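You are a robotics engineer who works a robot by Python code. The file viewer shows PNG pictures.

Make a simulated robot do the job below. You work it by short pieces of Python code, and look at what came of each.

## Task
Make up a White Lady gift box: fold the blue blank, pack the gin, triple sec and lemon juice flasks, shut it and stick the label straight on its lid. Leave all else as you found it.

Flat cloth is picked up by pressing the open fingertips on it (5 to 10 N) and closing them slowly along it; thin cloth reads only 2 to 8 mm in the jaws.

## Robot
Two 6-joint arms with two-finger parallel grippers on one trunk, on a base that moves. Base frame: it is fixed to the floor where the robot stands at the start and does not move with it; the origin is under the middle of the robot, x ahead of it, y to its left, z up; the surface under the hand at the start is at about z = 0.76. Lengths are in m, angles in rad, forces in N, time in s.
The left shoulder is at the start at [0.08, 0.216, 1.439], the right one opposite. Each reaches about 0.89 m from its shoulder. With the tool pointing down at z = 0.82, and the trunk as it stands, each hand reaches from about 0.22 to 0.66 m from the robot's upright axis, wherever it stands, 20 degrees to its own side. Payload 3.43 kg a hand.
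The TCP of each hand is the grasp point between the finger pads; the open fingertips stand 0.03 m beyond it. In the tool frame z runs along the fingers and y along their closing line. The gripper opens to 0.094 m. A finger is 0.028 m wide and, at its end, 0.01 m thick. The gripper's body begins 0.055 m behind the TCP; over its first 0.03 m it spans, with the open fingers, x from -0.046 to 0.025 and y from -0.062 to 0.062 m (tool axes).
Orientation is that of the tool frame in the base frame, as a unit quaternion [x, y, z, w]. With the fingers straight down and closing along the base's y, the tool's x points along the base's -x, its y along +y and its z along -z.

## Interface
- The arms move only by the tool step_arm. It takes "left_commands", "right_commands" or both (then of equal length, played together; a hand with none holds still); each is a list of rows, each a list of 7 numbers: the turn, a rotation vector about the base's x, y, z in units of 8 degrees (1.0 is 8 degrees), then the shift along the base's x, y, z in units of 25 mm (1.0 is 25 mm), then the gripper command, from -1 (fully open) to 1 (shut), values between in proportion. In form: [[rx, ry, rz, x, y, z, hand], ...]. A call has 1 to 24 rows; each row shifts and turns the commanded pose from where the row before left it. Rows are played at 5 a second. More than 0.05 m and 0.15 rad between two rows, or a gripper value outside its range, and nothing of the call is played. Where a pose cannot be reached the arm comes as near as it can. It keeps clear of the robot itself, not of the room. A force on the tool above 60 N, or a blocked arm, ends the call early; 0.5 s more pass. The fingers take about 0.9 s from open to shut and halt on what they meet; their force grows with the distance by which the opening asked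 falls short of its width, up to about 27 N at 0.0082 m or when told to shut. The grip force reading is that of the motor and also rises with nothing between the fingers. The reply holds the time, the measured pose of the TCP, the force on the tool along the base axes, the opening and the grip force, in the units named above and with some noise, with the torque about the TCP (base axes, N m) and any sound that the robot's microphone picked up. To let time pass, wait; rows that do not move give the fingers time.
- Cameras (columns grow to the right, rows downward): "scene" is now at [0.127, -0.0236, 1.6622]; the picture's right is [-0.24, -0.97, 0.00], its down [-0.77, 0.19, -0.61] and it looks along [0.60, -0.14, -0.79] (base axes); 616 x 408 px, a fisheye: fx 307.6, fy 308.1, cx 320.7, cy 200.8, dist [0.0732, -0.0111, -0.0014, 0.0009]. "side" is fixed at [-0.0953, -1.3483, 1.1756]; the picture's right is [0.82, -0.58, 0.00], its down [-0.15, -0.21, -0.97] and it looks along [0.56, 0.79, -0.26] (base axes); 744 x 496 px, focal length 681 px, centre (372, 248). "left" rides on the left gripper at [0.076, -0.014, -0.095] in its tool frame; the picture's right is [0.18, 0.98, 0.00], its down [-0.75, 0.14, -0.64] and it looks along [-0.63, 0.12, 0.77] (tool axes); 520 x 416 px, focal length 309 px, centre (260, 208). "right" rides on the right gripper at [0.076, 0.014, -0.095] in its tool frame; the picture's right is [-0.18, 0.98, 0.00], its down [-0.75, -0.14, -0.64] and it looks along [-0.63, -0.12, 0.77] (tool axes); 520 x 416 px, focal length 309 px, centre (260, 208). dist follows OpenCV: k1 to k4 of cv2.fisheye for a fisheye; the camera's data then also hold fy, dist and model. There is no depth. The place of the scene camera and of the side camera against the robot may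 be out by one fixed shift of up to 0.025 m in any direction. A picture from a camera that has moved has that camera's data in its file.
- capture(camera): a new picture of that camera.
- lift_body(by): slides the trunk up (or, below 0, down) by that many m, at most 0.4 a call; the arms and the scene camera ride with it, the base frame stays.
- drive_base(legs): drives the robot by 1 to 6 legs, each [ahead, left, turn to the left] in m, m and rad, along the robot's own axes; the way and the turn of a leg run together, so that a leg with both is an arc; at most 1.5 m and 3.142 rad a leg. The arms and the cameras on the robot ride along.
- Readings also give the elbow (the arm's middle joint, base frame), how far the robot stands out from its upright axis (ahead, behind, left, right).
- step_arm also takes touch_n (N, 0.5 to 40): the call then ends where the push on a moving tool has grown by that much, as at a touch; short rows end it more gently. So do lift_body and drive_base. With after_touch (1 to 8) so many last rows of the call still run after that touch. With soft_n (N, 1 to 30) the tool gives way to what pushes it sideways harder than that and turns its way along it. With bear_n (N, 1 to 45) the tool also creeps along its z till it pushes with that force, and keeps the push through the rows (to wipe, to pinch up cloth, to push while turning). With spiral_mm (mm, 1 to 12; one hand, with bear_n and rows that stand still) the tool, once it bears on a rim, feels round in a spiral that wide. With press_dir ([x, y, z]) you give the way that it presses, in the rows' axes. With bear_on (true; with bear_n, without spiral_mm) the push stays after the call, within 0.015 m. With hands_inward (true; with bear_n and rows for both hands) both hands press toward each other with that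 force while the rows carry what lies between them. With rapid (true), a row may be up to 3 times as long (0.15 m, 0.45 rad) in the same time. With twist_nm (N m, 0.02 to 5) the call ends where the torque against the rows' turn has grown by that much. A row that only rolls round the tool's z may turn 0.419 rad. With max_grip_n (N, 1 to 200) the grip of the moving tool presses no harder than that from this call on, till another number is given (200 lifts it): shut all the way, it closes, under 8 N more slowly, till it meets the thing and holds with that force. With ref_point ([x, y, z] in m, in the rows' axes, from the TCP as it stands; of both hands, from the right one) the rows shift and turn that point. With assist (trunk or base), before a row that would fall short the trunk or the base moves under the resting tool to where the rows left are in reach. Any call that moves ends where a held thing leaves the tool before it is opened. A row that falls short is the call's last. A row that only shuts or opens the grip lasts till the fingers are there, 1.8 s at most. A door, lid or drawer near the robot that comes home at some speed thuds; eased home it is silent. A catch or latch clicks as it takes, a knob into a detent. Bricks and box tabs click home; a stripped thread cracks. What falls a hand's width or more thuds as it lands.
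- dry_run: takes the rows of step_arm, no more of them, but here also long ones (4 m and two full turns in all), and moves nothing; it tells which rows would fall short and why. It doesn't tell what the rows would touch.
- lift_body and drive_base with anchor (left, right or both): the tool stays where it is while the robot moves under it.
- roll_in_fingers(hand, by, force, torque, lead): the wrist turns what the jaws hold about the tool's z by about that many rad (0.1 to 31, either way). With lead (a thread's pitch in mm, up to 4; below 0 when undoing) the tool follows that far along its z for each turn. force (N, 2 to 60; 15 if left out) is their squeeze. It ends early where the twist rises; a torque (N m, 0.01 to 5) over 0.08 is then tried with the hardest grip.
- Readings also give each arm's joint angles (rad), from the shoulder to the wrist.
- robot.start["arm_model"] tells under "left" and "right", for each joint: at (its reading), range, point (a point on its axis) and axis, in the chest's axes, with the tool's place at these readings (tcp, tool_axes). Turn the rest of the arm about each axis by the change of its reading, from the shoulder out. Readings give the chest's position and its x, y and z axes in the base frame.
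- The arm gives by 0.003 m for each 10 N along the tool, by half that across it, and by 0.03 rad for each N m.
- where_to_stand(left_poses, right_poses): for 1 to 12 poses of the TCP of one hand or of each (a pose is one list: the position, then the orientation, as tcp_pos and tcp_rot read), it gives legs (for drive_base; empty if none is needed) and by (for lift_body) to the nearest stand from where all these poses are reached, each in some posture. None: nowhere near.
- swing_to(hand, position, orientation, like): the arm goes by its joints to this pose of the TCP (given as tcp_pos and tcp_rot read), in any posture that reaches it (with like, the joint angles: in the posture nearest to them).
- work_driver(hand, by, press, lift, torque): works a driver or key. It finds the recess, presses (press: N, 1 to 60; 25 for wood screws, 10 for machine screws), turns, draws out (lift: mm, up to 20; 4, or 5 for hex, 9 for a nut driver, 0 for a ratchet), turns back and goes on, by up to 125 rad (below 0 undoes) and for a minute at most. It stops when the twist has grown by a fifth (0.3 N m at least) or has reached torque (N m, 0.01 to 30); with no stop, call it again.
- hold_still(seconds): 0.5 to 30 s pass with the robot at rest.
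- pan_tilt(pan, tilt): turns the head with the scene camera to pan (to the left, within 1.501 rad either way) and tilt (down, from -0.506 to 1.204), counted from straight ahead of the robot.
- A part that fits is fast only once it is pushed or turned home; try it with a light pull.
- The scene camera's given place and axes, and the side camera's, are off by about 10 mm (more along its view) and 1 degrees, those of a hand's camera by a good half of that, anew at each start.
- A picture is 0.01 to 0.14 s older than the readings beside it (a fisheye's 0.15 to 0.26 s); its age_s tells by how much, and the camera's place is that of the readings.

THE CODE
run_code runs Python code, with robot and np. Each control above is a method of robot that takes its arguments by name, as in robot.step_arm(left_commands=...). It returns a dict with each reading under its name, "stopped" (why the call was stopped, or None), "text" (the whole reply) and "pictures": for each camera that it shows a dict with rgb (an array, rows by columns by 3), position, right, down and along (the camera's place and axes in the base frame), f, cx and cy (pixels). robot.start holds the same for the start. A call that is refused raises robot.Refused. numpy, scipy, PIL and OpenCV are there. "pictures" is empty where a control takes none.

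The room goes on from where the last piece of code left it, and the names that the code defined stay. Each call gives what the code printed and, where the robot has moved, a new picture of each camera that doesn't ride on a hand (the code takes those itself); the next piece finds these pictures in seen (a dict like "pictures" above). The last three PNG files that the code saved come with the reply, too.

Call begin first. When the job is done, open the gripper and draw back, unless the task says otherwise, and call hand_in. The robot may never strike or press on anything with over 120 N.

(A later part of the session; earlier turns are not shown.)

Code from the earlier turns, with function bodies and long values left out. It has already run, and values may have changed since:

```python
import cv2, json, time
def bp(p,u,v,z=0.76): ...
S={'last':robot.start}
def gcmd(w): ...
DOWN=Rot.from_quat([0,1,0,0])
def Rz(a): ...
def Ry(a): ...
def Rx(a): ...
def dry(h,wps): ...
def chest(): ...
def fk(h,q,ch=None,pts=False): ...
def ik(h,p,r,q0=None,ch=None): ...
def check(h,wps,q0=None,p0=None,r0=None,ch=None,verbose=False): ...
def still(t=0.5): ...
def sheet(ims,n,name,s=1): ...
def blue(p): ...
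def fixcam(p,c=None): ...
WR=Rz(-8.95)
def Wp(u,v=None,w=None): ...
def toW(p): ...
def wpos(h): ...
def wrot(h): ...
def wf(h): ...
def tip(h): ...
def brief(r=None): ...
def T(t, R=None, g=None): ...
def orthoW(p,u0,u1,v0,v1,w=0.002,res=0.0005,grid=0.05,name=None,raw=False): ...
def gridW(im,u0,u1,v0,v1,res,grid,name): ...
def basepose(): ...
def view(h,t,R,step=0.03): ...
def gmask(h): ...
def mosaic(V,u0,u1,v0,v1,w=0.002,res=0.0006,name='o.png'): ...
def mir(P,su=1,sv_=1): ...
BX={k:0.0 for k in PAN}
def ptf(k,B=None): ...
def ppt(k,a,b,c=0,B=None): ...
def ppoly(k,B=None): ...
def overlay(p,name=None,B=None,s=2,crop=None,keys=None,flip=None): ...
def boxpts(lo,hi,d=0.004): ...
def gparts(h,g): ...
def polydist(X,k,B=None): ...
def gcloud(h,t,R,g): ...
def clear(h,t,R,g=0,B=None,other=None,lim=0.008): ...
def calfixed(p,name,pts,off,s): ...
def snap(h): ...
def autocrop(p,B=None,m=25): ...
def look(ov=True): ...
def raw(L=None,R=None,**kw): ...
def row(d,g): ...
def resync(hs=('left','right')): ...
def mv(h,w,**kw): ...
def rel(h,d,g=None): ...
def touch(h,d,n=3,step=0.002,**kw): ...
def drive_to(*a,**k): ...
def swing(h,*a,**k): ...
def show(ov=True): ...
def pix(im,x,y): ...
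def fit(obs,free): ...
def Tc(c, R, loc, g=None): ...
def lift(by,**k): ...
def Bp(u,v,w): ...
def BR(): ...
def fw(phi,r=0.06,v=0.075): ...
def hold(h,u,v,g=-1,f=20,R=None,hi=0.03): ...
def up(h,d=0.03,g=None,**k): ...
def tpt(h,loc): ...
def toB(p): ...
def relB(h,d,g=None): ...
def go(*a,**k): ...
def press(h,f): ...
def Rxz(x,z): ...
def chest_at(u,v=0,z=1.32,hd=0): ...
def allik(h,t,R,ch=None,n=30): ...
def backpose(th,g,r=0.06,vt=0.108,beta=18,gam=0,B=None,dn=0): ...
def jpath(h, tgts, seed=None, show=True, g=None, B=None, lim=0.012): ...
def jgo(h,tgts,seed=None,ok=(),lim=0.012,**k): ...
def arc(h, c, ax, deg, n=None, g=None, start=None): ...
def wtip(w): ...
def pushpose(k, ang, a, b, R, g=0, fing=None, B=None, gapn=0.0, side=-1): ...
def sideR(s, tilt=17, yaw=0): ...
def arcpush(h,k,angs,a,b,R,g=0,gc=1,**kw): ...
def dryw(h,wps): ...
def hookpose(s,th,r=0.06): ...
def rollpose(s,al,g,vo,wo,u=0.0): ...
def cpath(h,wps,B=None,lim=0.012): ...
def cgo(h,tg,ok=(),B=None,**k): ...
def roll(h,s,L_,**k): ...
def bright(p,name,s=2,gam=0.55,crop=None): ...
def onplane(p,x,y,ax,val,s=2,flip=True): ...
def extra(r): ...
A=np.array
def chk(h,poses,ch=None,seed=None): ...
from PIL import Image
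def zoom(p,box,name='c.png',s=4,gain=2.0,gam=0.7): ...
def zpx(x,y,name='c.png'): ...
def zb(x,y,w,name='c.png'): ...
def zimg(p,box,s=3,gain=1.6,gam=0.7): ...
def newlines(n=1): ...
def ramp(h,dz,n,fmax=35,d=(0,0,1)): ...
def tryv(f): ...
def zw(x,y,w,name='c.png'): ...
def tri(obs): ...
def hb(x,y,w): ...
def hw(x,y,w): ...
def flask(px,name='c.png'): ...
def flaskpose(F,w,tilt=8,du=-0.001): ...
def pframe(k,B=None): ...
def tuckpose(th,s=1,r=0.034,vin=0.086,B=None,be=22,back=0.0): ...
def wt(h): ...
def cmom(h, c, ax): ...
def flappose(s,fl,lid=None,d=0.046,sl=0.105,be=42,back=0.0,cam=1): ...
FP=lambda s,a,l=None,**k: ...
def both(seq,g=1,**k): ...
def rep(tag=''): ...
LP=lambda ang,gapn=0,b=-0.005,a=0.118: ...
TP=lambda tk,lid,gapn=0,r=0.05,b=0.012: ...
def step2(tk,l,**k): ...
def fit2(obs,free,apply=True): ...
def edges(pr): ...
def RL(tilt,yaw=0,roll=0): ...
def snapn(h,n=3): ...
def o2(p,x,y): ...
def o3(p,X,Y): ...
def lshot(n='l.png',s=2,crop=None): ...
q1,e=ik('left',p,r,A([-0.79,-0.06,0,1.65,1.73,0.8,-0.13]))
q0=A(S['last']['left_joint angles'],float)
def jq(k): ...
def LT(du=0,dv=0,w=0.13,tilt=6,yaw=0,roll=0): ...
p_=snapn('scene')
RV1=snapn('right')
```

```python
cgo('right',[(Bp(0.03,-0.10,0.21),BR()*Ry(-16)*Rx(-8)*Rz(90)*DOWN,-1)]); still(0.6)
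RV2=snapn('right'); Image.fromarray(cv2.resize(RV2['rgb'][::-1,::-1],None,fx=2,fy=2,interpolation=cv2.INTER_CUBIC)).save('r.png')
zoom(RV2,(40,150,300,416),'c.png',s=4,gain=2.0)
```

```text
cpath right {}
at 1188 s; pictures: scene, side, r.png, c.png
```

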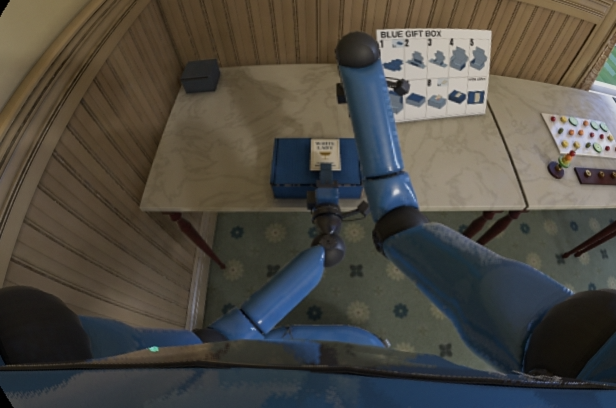

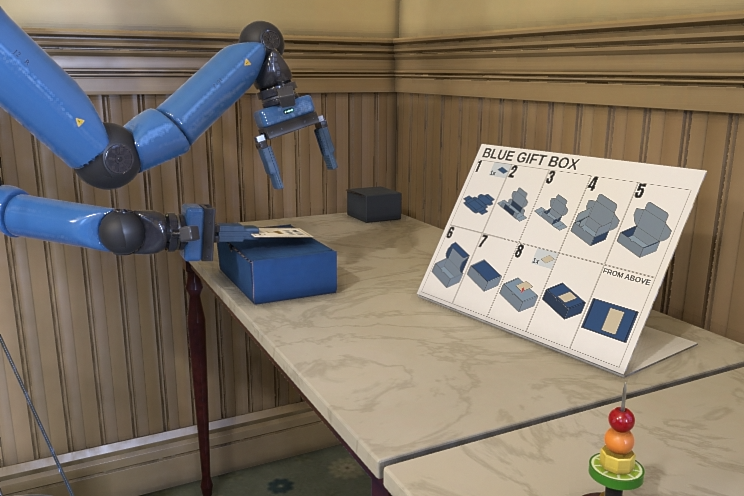

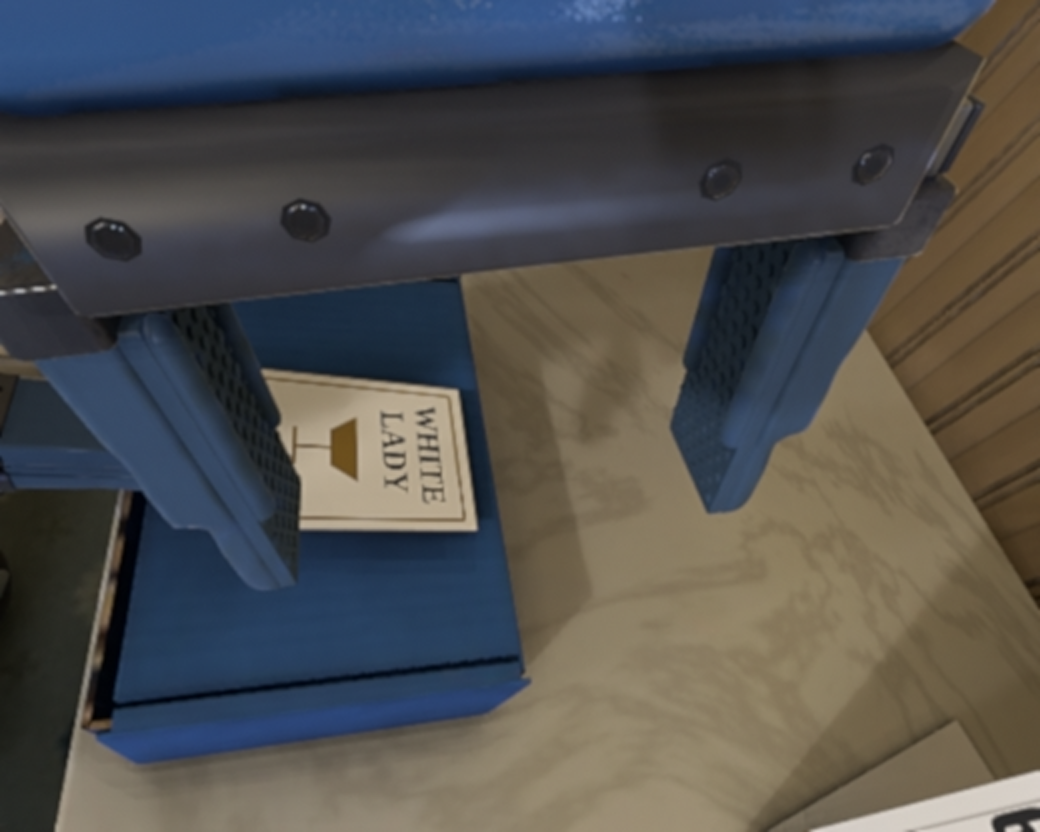

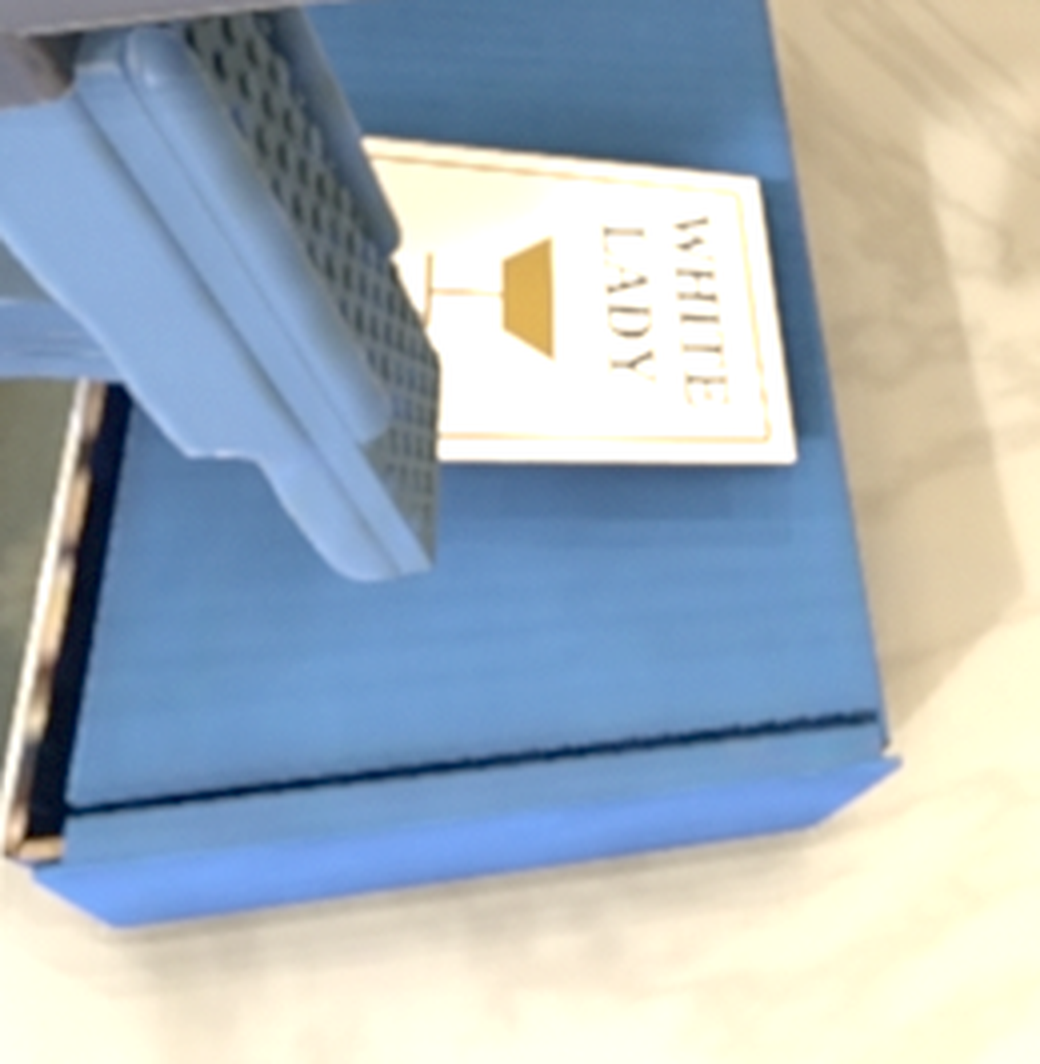

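```python
B_=lambda x: toB(x).round(4)
fl=tri([o2(RV1,480,577),o2(RV2,459,389)]); fr=tri([o2(RV1,508.5,796),o2(RV2,477.5,531.5)])
print('label fL',B_(fl[0]),fl[1],'fR',B_(fr[0]),fr[1])
bpB=lambda p,x,y,w: B_(toW(bp(*o2(p,x,y),0.76+w)))
print('label nL',bpB(RV1,155,591,0.107),'near edge',bpB(RV1,121,830,0.107),' right edge', bpB(RV1,318,831,0.101))
print('RV1 back edge',bpB(RV1,479,393,0.080),bpB(RV1,497,520,0.080),bpB(RV1,549,830,0.080),'left outer',bpB(RV1,275,389,0.080),'gap L',bpB(RV1,283,406,0.080),bpB(RV1,474,407,0.080))
print('RV2 back edge',bpB(RV2,460,282,0.080),bpB(RV2,522,660,0.080),'gap R',bpB(RV2,116,706,0.080),bpB(RV2,517,659,0.080),'lid front',bpB(RV2,114,700,0.077),bpB(RV2,146,500,0.077),'front wall',bpB(RV2,83,727,0.079),bpB(RV2,123,495,0.079))
print('RV1 lid front',bpB(RV1,134,485,0.077),bpB(RV1,101,664,0.077),bpB(RV1,72,830,0.077))
print(toB(tip('left')),(BR().inv()*wrot('left')).as_matrix().round(3))
```

```text
label fL [0.0594 0.0153 0.0944] [0.2 0.2] fR [ 0.0578 -0.0611  0.093 ] [0.2 0.2]
label nL [-0.0541  0.0174  0.107 ] near edge [-0.0553 -0.0494  0.107 ]  right edge [-0.0039 -0.0595  0.101 ]
RV1 back edge [0.0781 0.1165 0.08  ] [0.0755 0.0456 0.08  ] [ 0.0742 -0.074   0.08  ] left outer [-0.0202  0.1189  0.08  ] gap L [-0.0166  0.1093  0.08  ] [0.0741 0.1078 0.08  ]
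RV2 back edge [0.0752 0.1061 0.08  ] [ 0.0721 -0.1145  0.08  ] gap R [-0.0754 -0.1115  0.08  ] [ 0.07   -0.1139  0.08  ] lid front [-0.0769 -0.1089  0.077 ] [-0.076  -0.0323  0.077 ] front wall [-0.0844 -0.1166  0.079 ] [-0.084  -0.0307  0.079 ]
RV1 lid front [-0.0729  0.073   0.077 ] [-0.0747  0.0035  0.077 ] [-0.0755 -0.0452  0.077 ]
[-0.0398 -0.0214  0.1053] [[-0.005 -0.103  0.995]
 [-1.     0.007 -0.005]
 [-0.006 -0.995 -0.103]]
at 1188 s; pictures: none, as the robot has not moved
```

```python
for tl_ in (6,7,8):
    print(tl_,clear('left',*LT(-0.002,-0.001,0.0795+0.098*np.sin(np.radians(tl_+0.8)),tl_),0.0,None,None,lim=0.02))
cgo('right',[(Bp(0.05,-0.03,0.16),BR()*Ry(-10)*Rz(90)*DOWN,1)])
mv('left',T(*LT(-0.002,-0.001,0.096,7.5,0.3,-0.7)),step=0.003,ang=0.02,hold=3,quiet=True)
print(toB(tip('left')).round(4),wf('left').round(1),(RL(7.5,BX['yaw']+0.3,-0.7).inv()*wrot('left')).as_rotvec(degrees=True))
LV11=lshot()
RV3=snapn('right'); Image.fromarray(cv2.resize(RV3['rgb'][::-1,::-1],None,fx=2,fy=2,interpolation=cv2.INTER_CUBIC)).save('r.png')
zoom(snapn('side'),(200,205,350,275),'c.png',s=8,gain=1.5)
```

```text
6 ['f+-front 2', 'f+-lid 3', 'f+-tuck 3', 'f--front 17', 'f--lid 14', 'f--tuck 18']
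7 ['f+-front 4', 'f+-lid 5', 'f+-tuck 5', 'f--front 19', 'f--lid 16']
8 ['f+-front 6', 'f+-lid 7', 'f+-tuck 8', 'f--lid 18']
cpath right {}
[-0.0419 -0.0219  0.0968] [ 0.1 -0.8  0.5] [0.0182 0.2329 0.0245]
at 1190 s; pictures: scene, side, l.png, r.png, c.png
```

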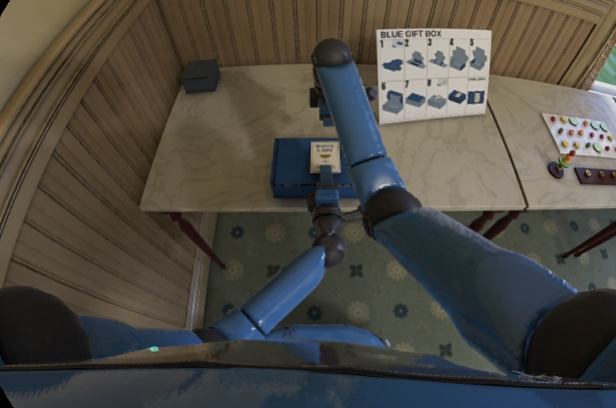

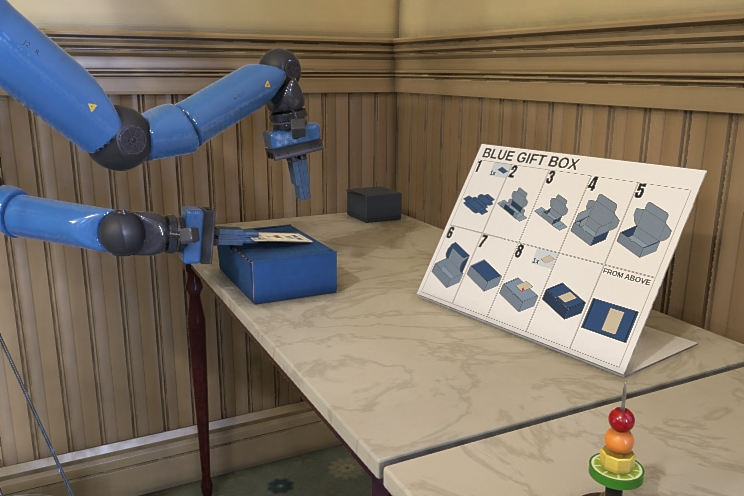

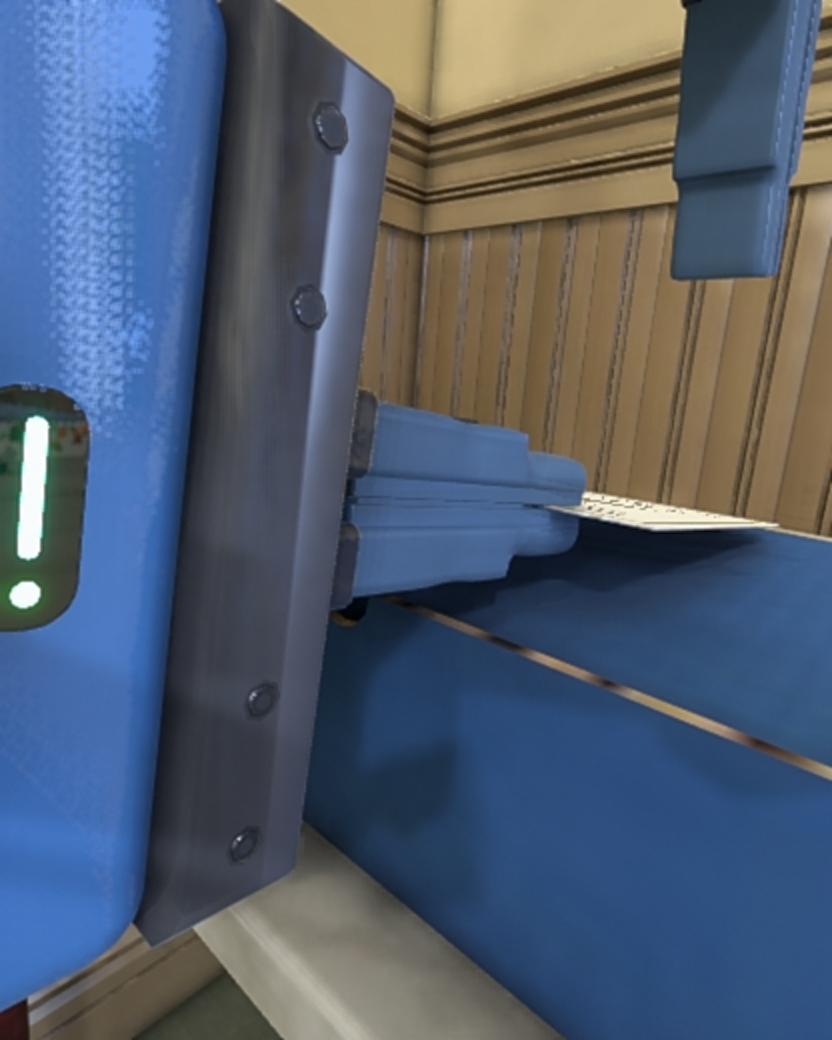

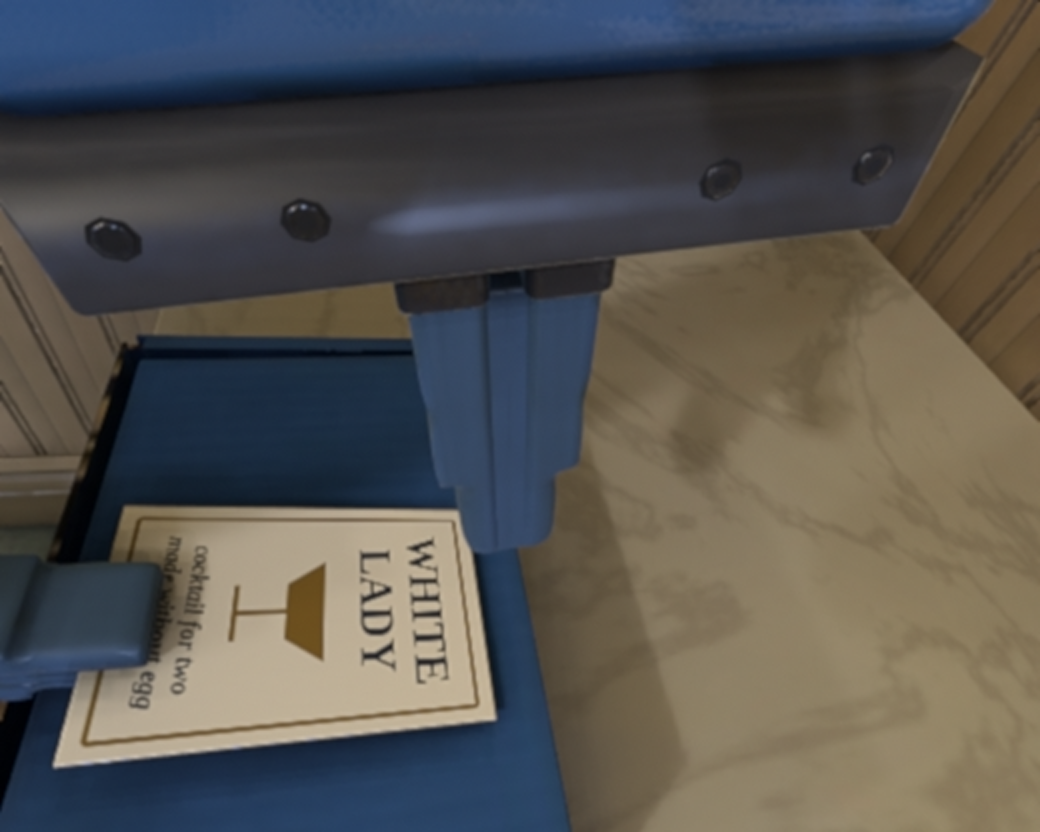

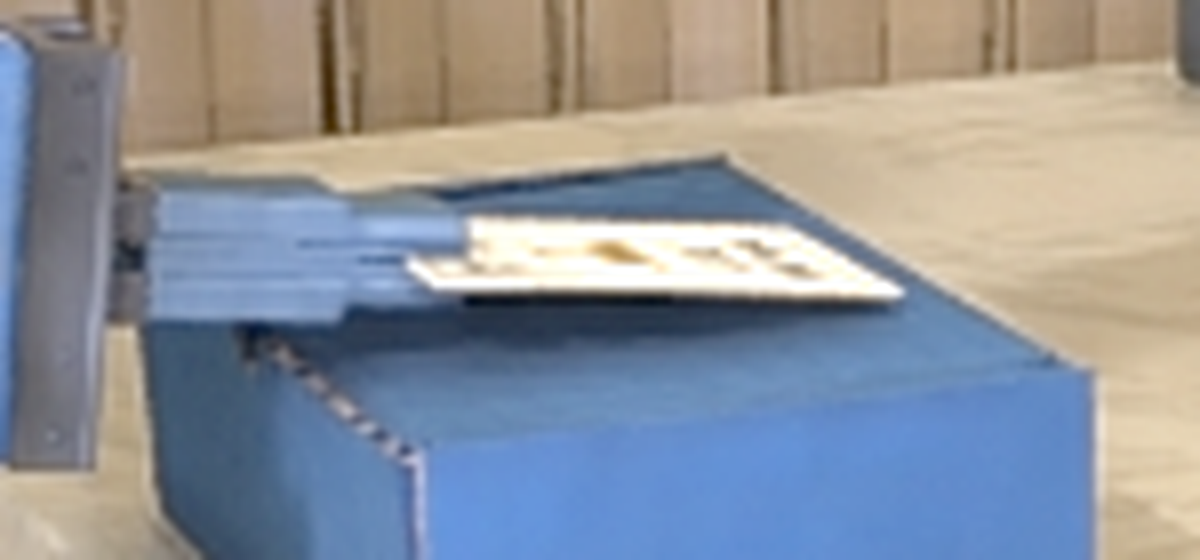

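```python
a=dict(nL=bpB(RV3,124,505,0.099),nR=bpB(RV3,54,767,0.099),fR=bpB(RV3,496,720,0.0827),lE=bpB(RV3,455,509,0.083))
print(a)
ang=lambda p,q: round(np.degrees(np.arctan2(q[1]-p[1],q[0]-p[0])),2)
print('label edges',ang(a['nL'],a['lE']),ang(a['nR'],a['fR']),ang(a['nR'],a['nL'])-90)
g1,g2=bpB(RV3,137,346,0.080),bpB(RV3,412,350,0.080); b1,b2=bpB(RV3,517,550,0.080),bpB(RV3,569,830,0.080); f1,f2=bpB(RV3,136,360,0.077),bpB(RV3,2,815,0.077)
print('box',g1,g2,ang(g1,g2),b1,b2,ang(b2,b1)-90,f1,f2,ang(f2,f1)-90)
```

```text
{'nL': array([-0.0569,  0.0182,  0.099 ]), 'nR': array([-0.0577, -0.0577,  0.099 ]), 'fR': array([ 0.0553, -0.0589,  0.0827]), 'lE': array([0.052, 0.018, 0.083])}
label edges -0.11 -0.61 -0.5999999999999943
box [-0.075   0.1136  0.08  ] [0.0429 0.1103 0.08  ] -1.6 [ 0.0737 -0.0002  0.08  ] [ 0.0719 -0.0903  0.08  ] -1.1400000000000006 [-0.0751  0.108   0.077 ] [-0.0758 -0.0614  0.077 ] -0.23999999999999488
at 1190 s; pictures: none, as the robot has not moved
```

```python
for w_ in (0.0945,0.093,0.0918):
    mv('left',T(*LT(-0.002,-0.0015,w_,7.5,0.05,-0.7)),step=0.002,ang=0.02,hold=3,quiet=True)
    print(toB(tip('left')).round(4),wf('left').round(1),wt('left').round(3))
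LV12=lshot('l2.png')
Rp=BR()*Ry(-3)*Rz(90)*DOWN
mv('right',T(Bp(0.047,-0.022,0.095),Rp),step=0.01,hold=2,quiet=True)
print(toB(tip('right')).round(4))
LV13=lshot()
zoom(snapn('side'),(200,205,350,275),'c.png',s=8,gain=1.5)
```

```text
[-0.0415 -0.0226  0.095 ] [ 0.2 -0.5 -0.3] [ 0.01   0.002 -0.03 ]
[-0.0427 -0.0236  0.0931] [ 0.2  0.2 -0.5] [ 0.002 -0.01   0.02 ]
[-0.0425 -0.0228  0.0933] [-0.3 -0.6  0.3] [ 0.015 -0.028  0.   ]
[ 0.047  -0.0249  0.0975]
at 1195 s; pictures: scene, side, l2.png, l.png, c.png
```

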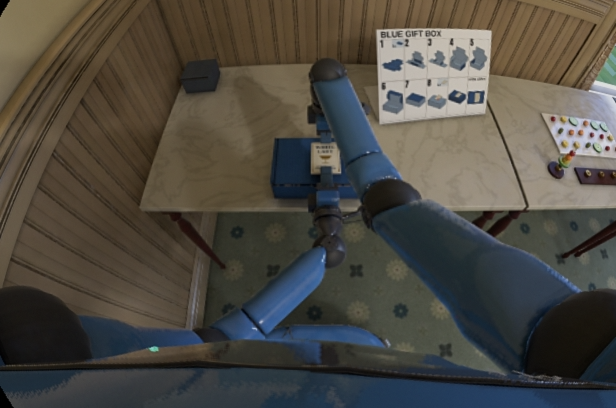

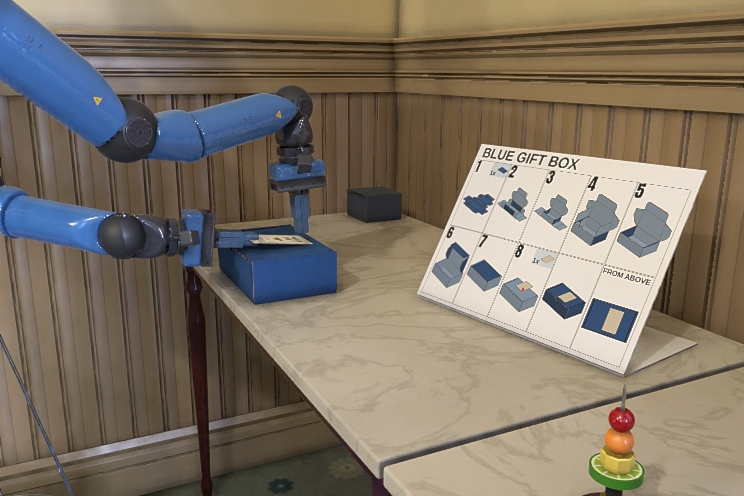

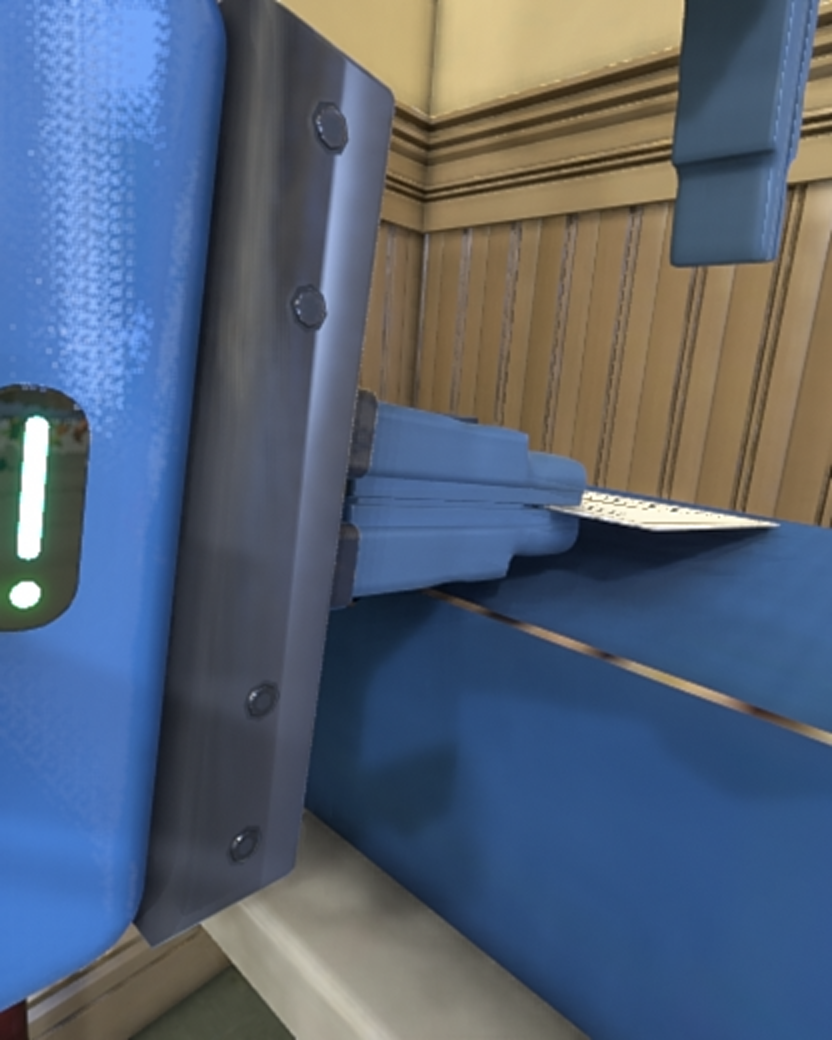

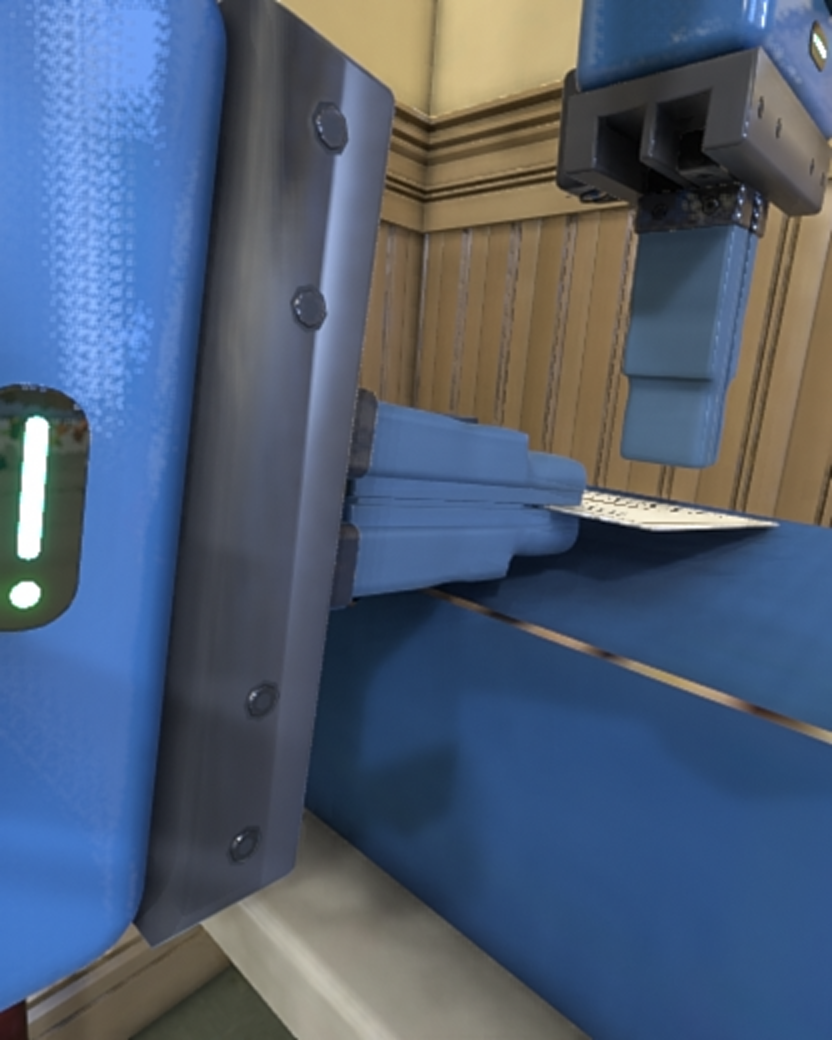

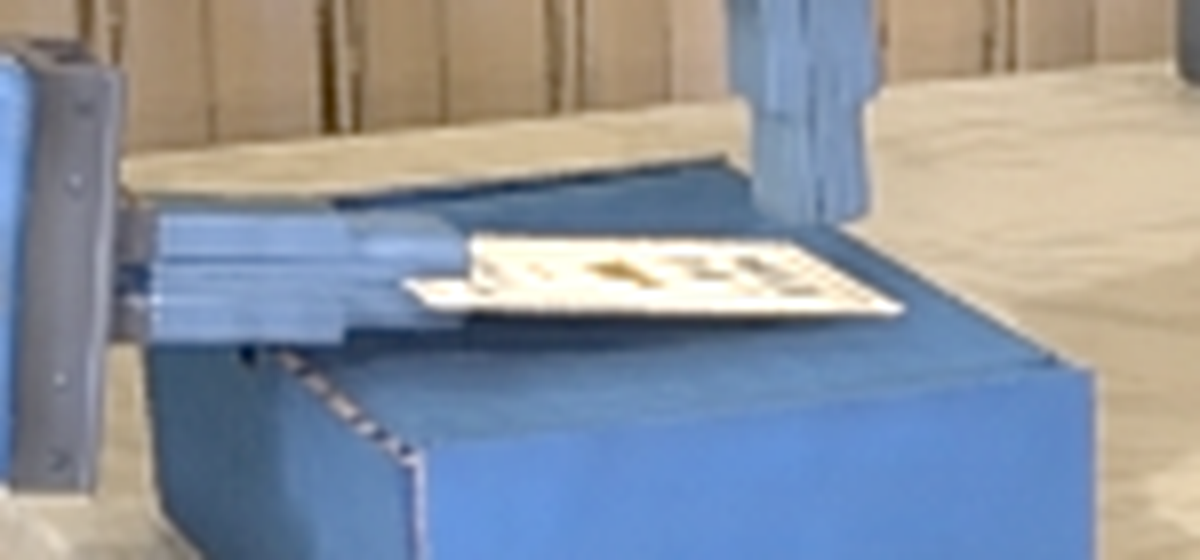

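```python
mv('right',T(Bp(0.046,-0.021,0.084),Rp),step=0.004,hold=2,quiet=True); print(toB(tip('right')).round(4),wf('right').round(1))
for i in range(8):
    mv('right',rel('right',[0,0,-0.0015]),hold=3,quiet=True); print(toB(tip('right')).round(4),wf('right').round(1),wf('left').round(1),wt('left').round(2))
    if wf('right')[2]>3.2: break
LV14=lshot('l2.png')
mv('left',rel('left',[0,0,0.001],gcmd(0.006)),hold=5,quiet=True); rep('opened')
LV15=lshot()
zoom(snapn('side'),(200,205,350,275),'c.png',s=8,gain=1.5)
```

```text
[ 0.0456 -0.0209  0.0844] [-1.  -0.4  0.4]
[ 0.0454 -0.0208  0.0842] [-0.4  0.2  0.7] [0.  0.4 0.6] [ 0.05 -0.04  0.03]
[ 0.0454 -0.0208  0.0838] [-0.8  0.7  2.9] [ 0.6 -0.1 -0.1] [ 0.11 -0.06  0.  ]
[ 0.0455 -0.0206  0.0821] [-0.6  0.9  4.5] [ 0.7  0.  -0.5] [ 0.18 -0.05  0.03]
opened 0.0062 0.0001 FL [-0.6  0.7 -0.3] FR [-0.3 -0.5  3.8] TL [ 0.02  0.04 -0.03] TR [-0.02  0.04 -0.01]
at 1200 s; pictures: scene, side, l2.png, l.png, c.png
```

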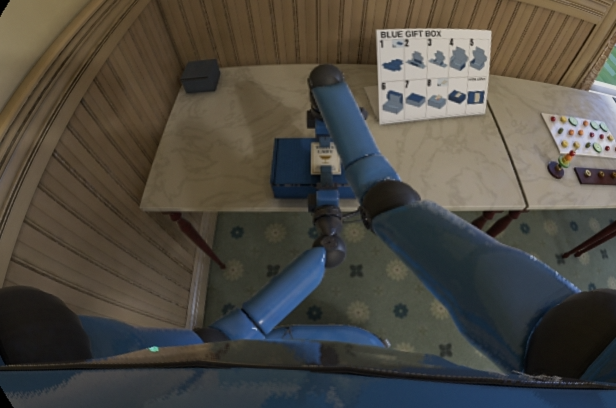

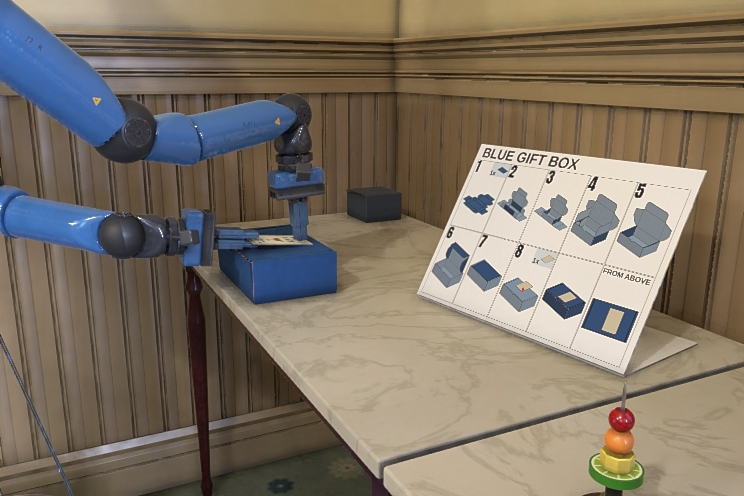

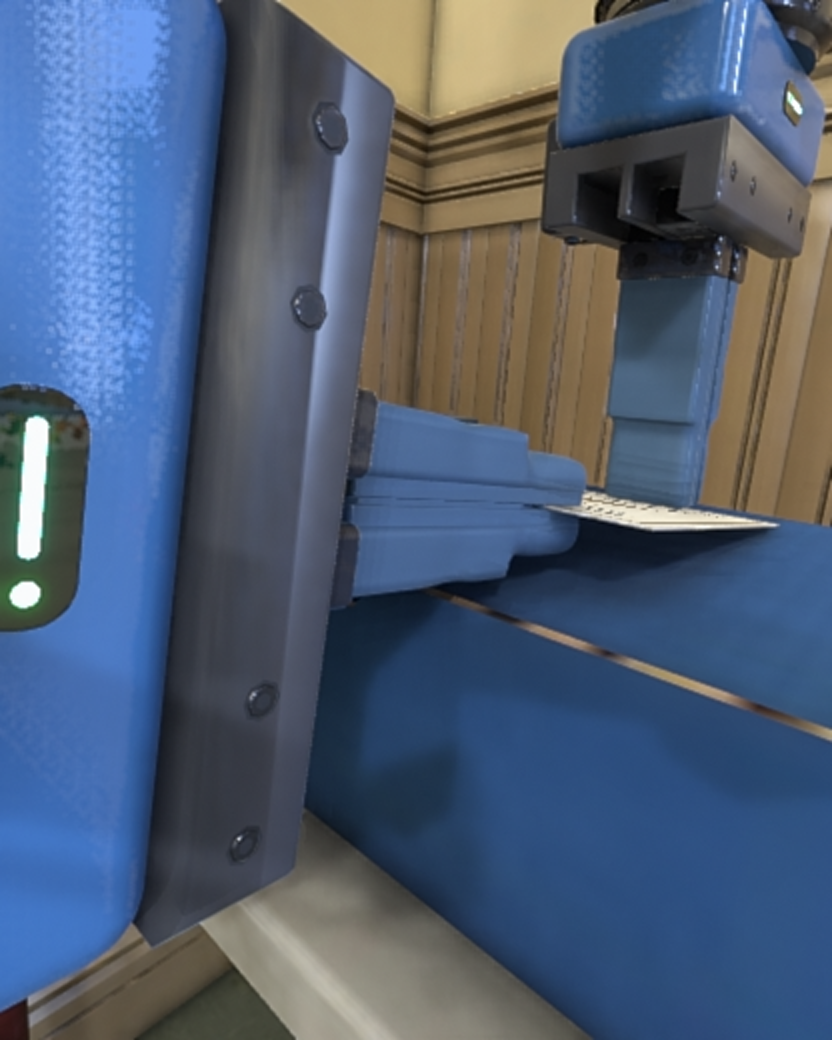

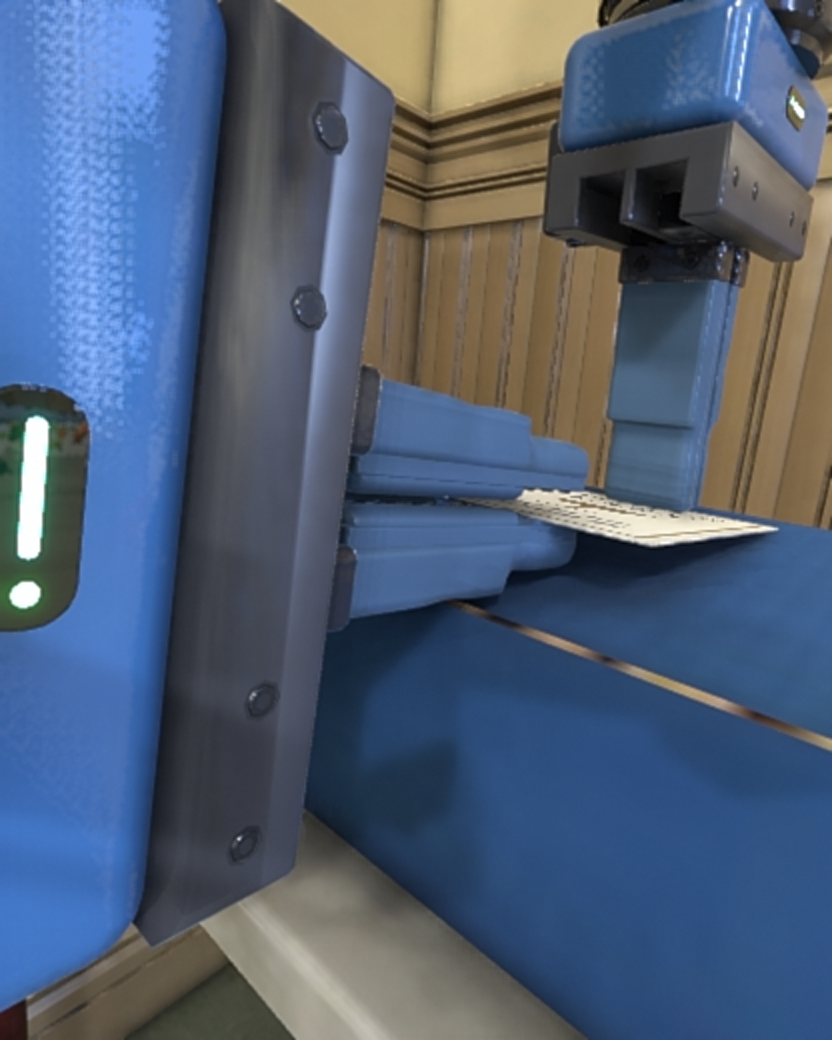

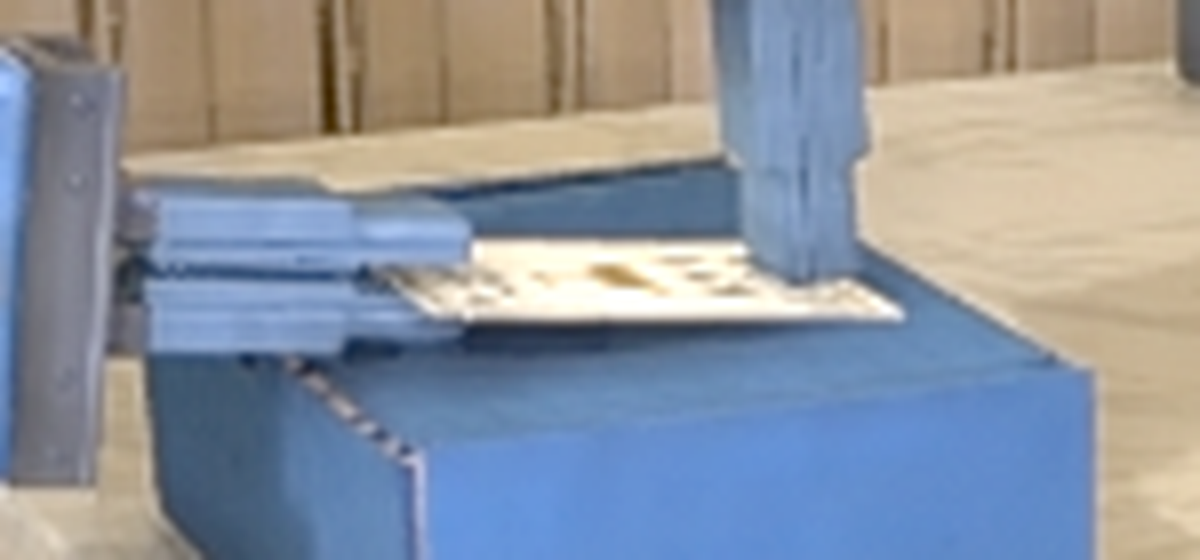

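```python
ax=wrot('left').apply([0,0,-1])
for i in range(5):
    mv('left',rel('left',ax*0.005),step=0.002,hold=2,quiet=True); rep(str(i))
LV16=lshot()
mv('left',rel('left',A([-0.03,0,0.02])),step=0.006,hold=2,quiet=True); rep('out')
RV4=snapn('right'); Image.fromarray(cv2.resize(RV4['rgb'][::-1,::-1],None,fx=2,fy=2,interpolation=cv2.INTER_CUBIC)).save('r.png')
zoom(snapn('side'),(200,205,350,275),'c.png',s=8,gain=1.5)
```

```text
0 0.0062 0.0001 FL [ 0.1 -0.2 -0.3] FR [ 1.  -0.6  3.7] TL [ 0.04 -0.02 -0.02] TR [-0.    0.02 -0.01]
1 0.0062 0.0001 FL [ 0.4  0.3 -0.8] FR [-0.5  0.   3.7] TL [ 0.01  0.03 -0.02] TR [0.   0.05 0.  ]
2 0.0062 0.0001 FL [-0.2 -0.  -1.1] FR [-1.  -0.4  4.9] TL [-0.    0.03 -0.04] TR [-0.05  0.04  0.  ]
3 0.0061 0.0001 FL [ 0.9  0.1 -0.8] FR [0.6 0.1 0.2] TL [ 0.01 -0.03 -0.02] TR [-0.02 -0.02 -0.01]
4 0.0061 0.0001 FL [ 0.9 -0.4  0.1] FR [-0.1 -0.   0.4] TL [-0.02 -0.01 -0.03] TR [ 0.02 -0.01  0.02]
out 0.0061 0.0001 FL [ 0.  -0.1 -0.1] FR [-0.   0.2 -0.3] TL [0.01 0.01 0.  ] TR [ 0.04  0.04 -0.01]
at 1208 s; pictures: scene, side, l.png, r.png, c.png
```

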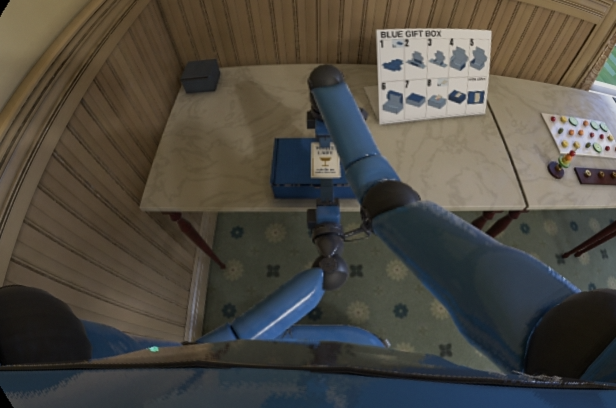

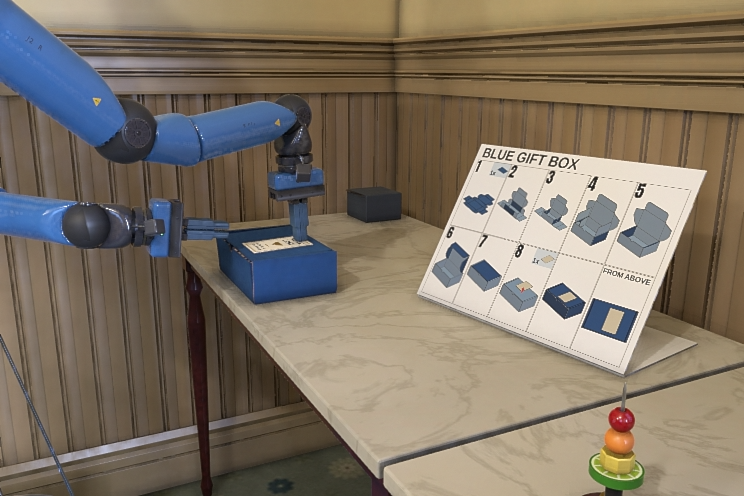

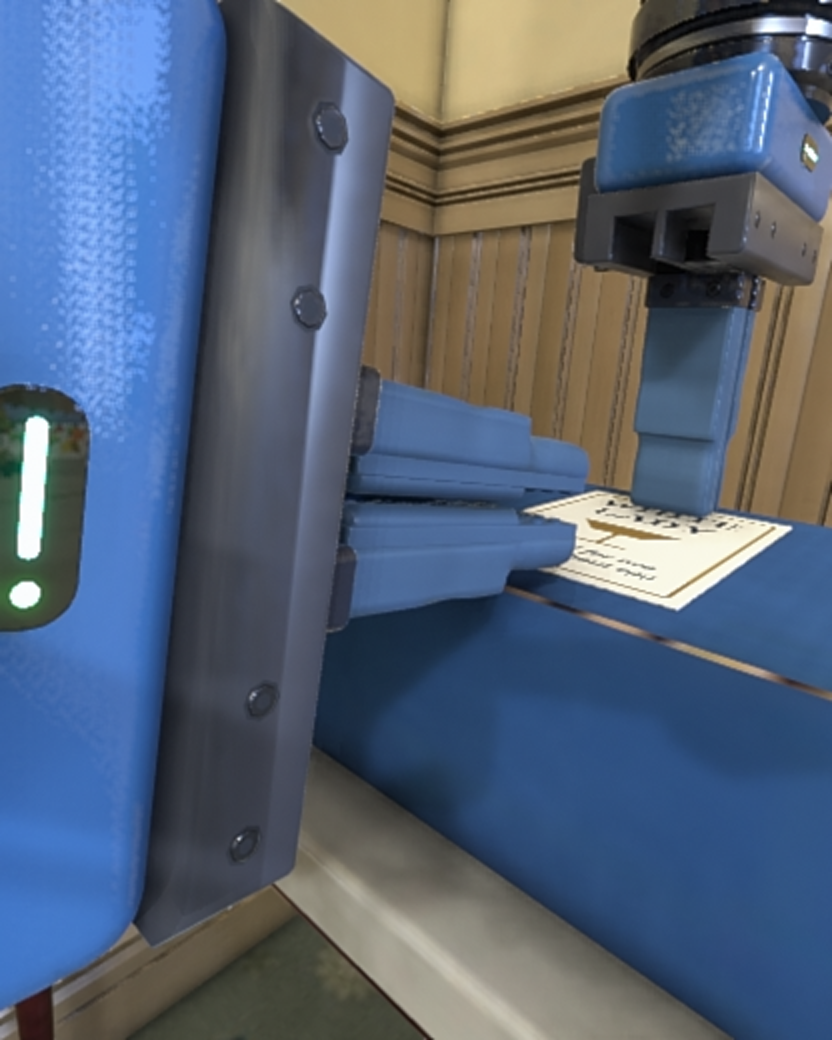

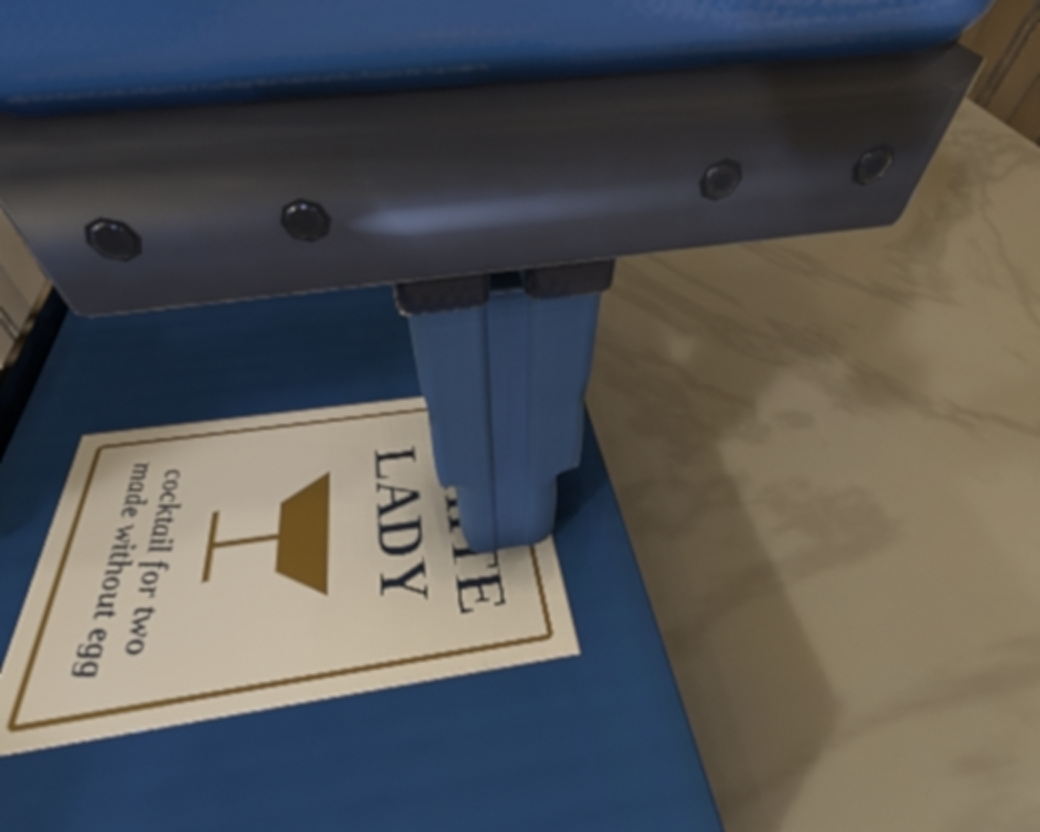

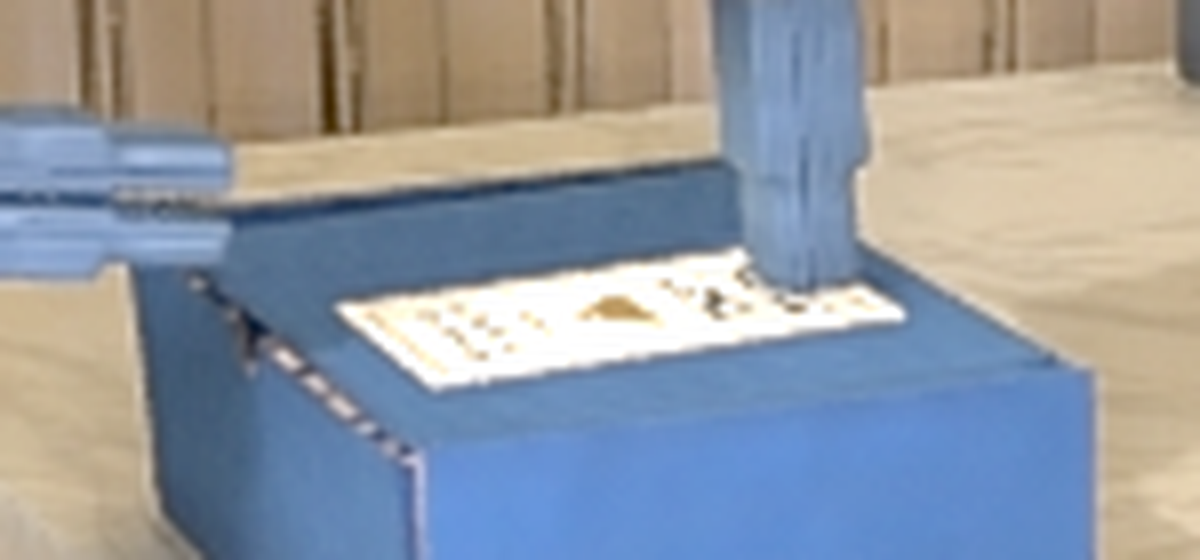

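```python
cgo('left',[(Bp(-0.12,0.03,0.15),RL(7.5,0),None)],step=0.015)
up('right',0.03)
cgo('right',[(Bp(0.085,-0.05,0.19),BR()*Ry(-14)*Rx(-4)*Rz(90)*DOWN,None)]); still(0.6)
RV5=snapn('right'); Image.fromarray(cv2.resize(RV5['rgb'][::-1,::-1],None,fx=2,fy=2,interpolation=cv2.INTER_CUBIC)).save('r.png')
def rect(p,w,name='c.png',s=3,m=(0.11,0.15),gain=1.6):
    us=np.arange(m[0],-m[0],-0.001/s); vs=np.arange(m[1],-m[1],-0.001/s); U,V=np.meshgrid(us,vs,indexing='ij')
    P=np.stack([U.ravel(),V.ravel(),np.zeros(U.size)],1); P=BR().apply(P)+A([BX['u'],BX['v'],0]); P[:,2]=w if np.isscalar(w) else w(U.ravel())
    P=WR.apply(P)+Wp(A([0,0,0.]))-p['position']
    x=P@p['right']; y=P@p['down']; z=P@p['along']
    if p['h']=='scene':
        uv=cv2.fisheye.projectPoints(np.stack([x,y,z],1)[None].astype(np.float64),np.zeros(3),np.zeros(3),np.array([[p['f'],0,p['cx']],[0,p.get('fy',p['f']),p['cy']],[0,0,1.]]),np.array(p['dist'],float))[0][0]; X,Y=uv.T
    else: X=p['cx']+p['f']*x/z; Y=p['cy']+p['f']*y/z
    out=cv2.remap(np.ascontiguousarray(p['rgb']),(X-0.5).reshape(U.shape).astype(np.float32),(Y-0.5).reshape(U.shape).astype(np.float32),cv2.INTER_CUBIC)
    Image.fromarray((255*np.clip(out/255*gain,0,1)**0.8).astype(np.uint8)).save(name); return out,us,vs
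RC=rect(RV5,lambda u:0.0788+u*0.02)
```

```text
cpath left {}
cpath right {}
at 1212 s; pictures: scene, side, r.png, c.png
```

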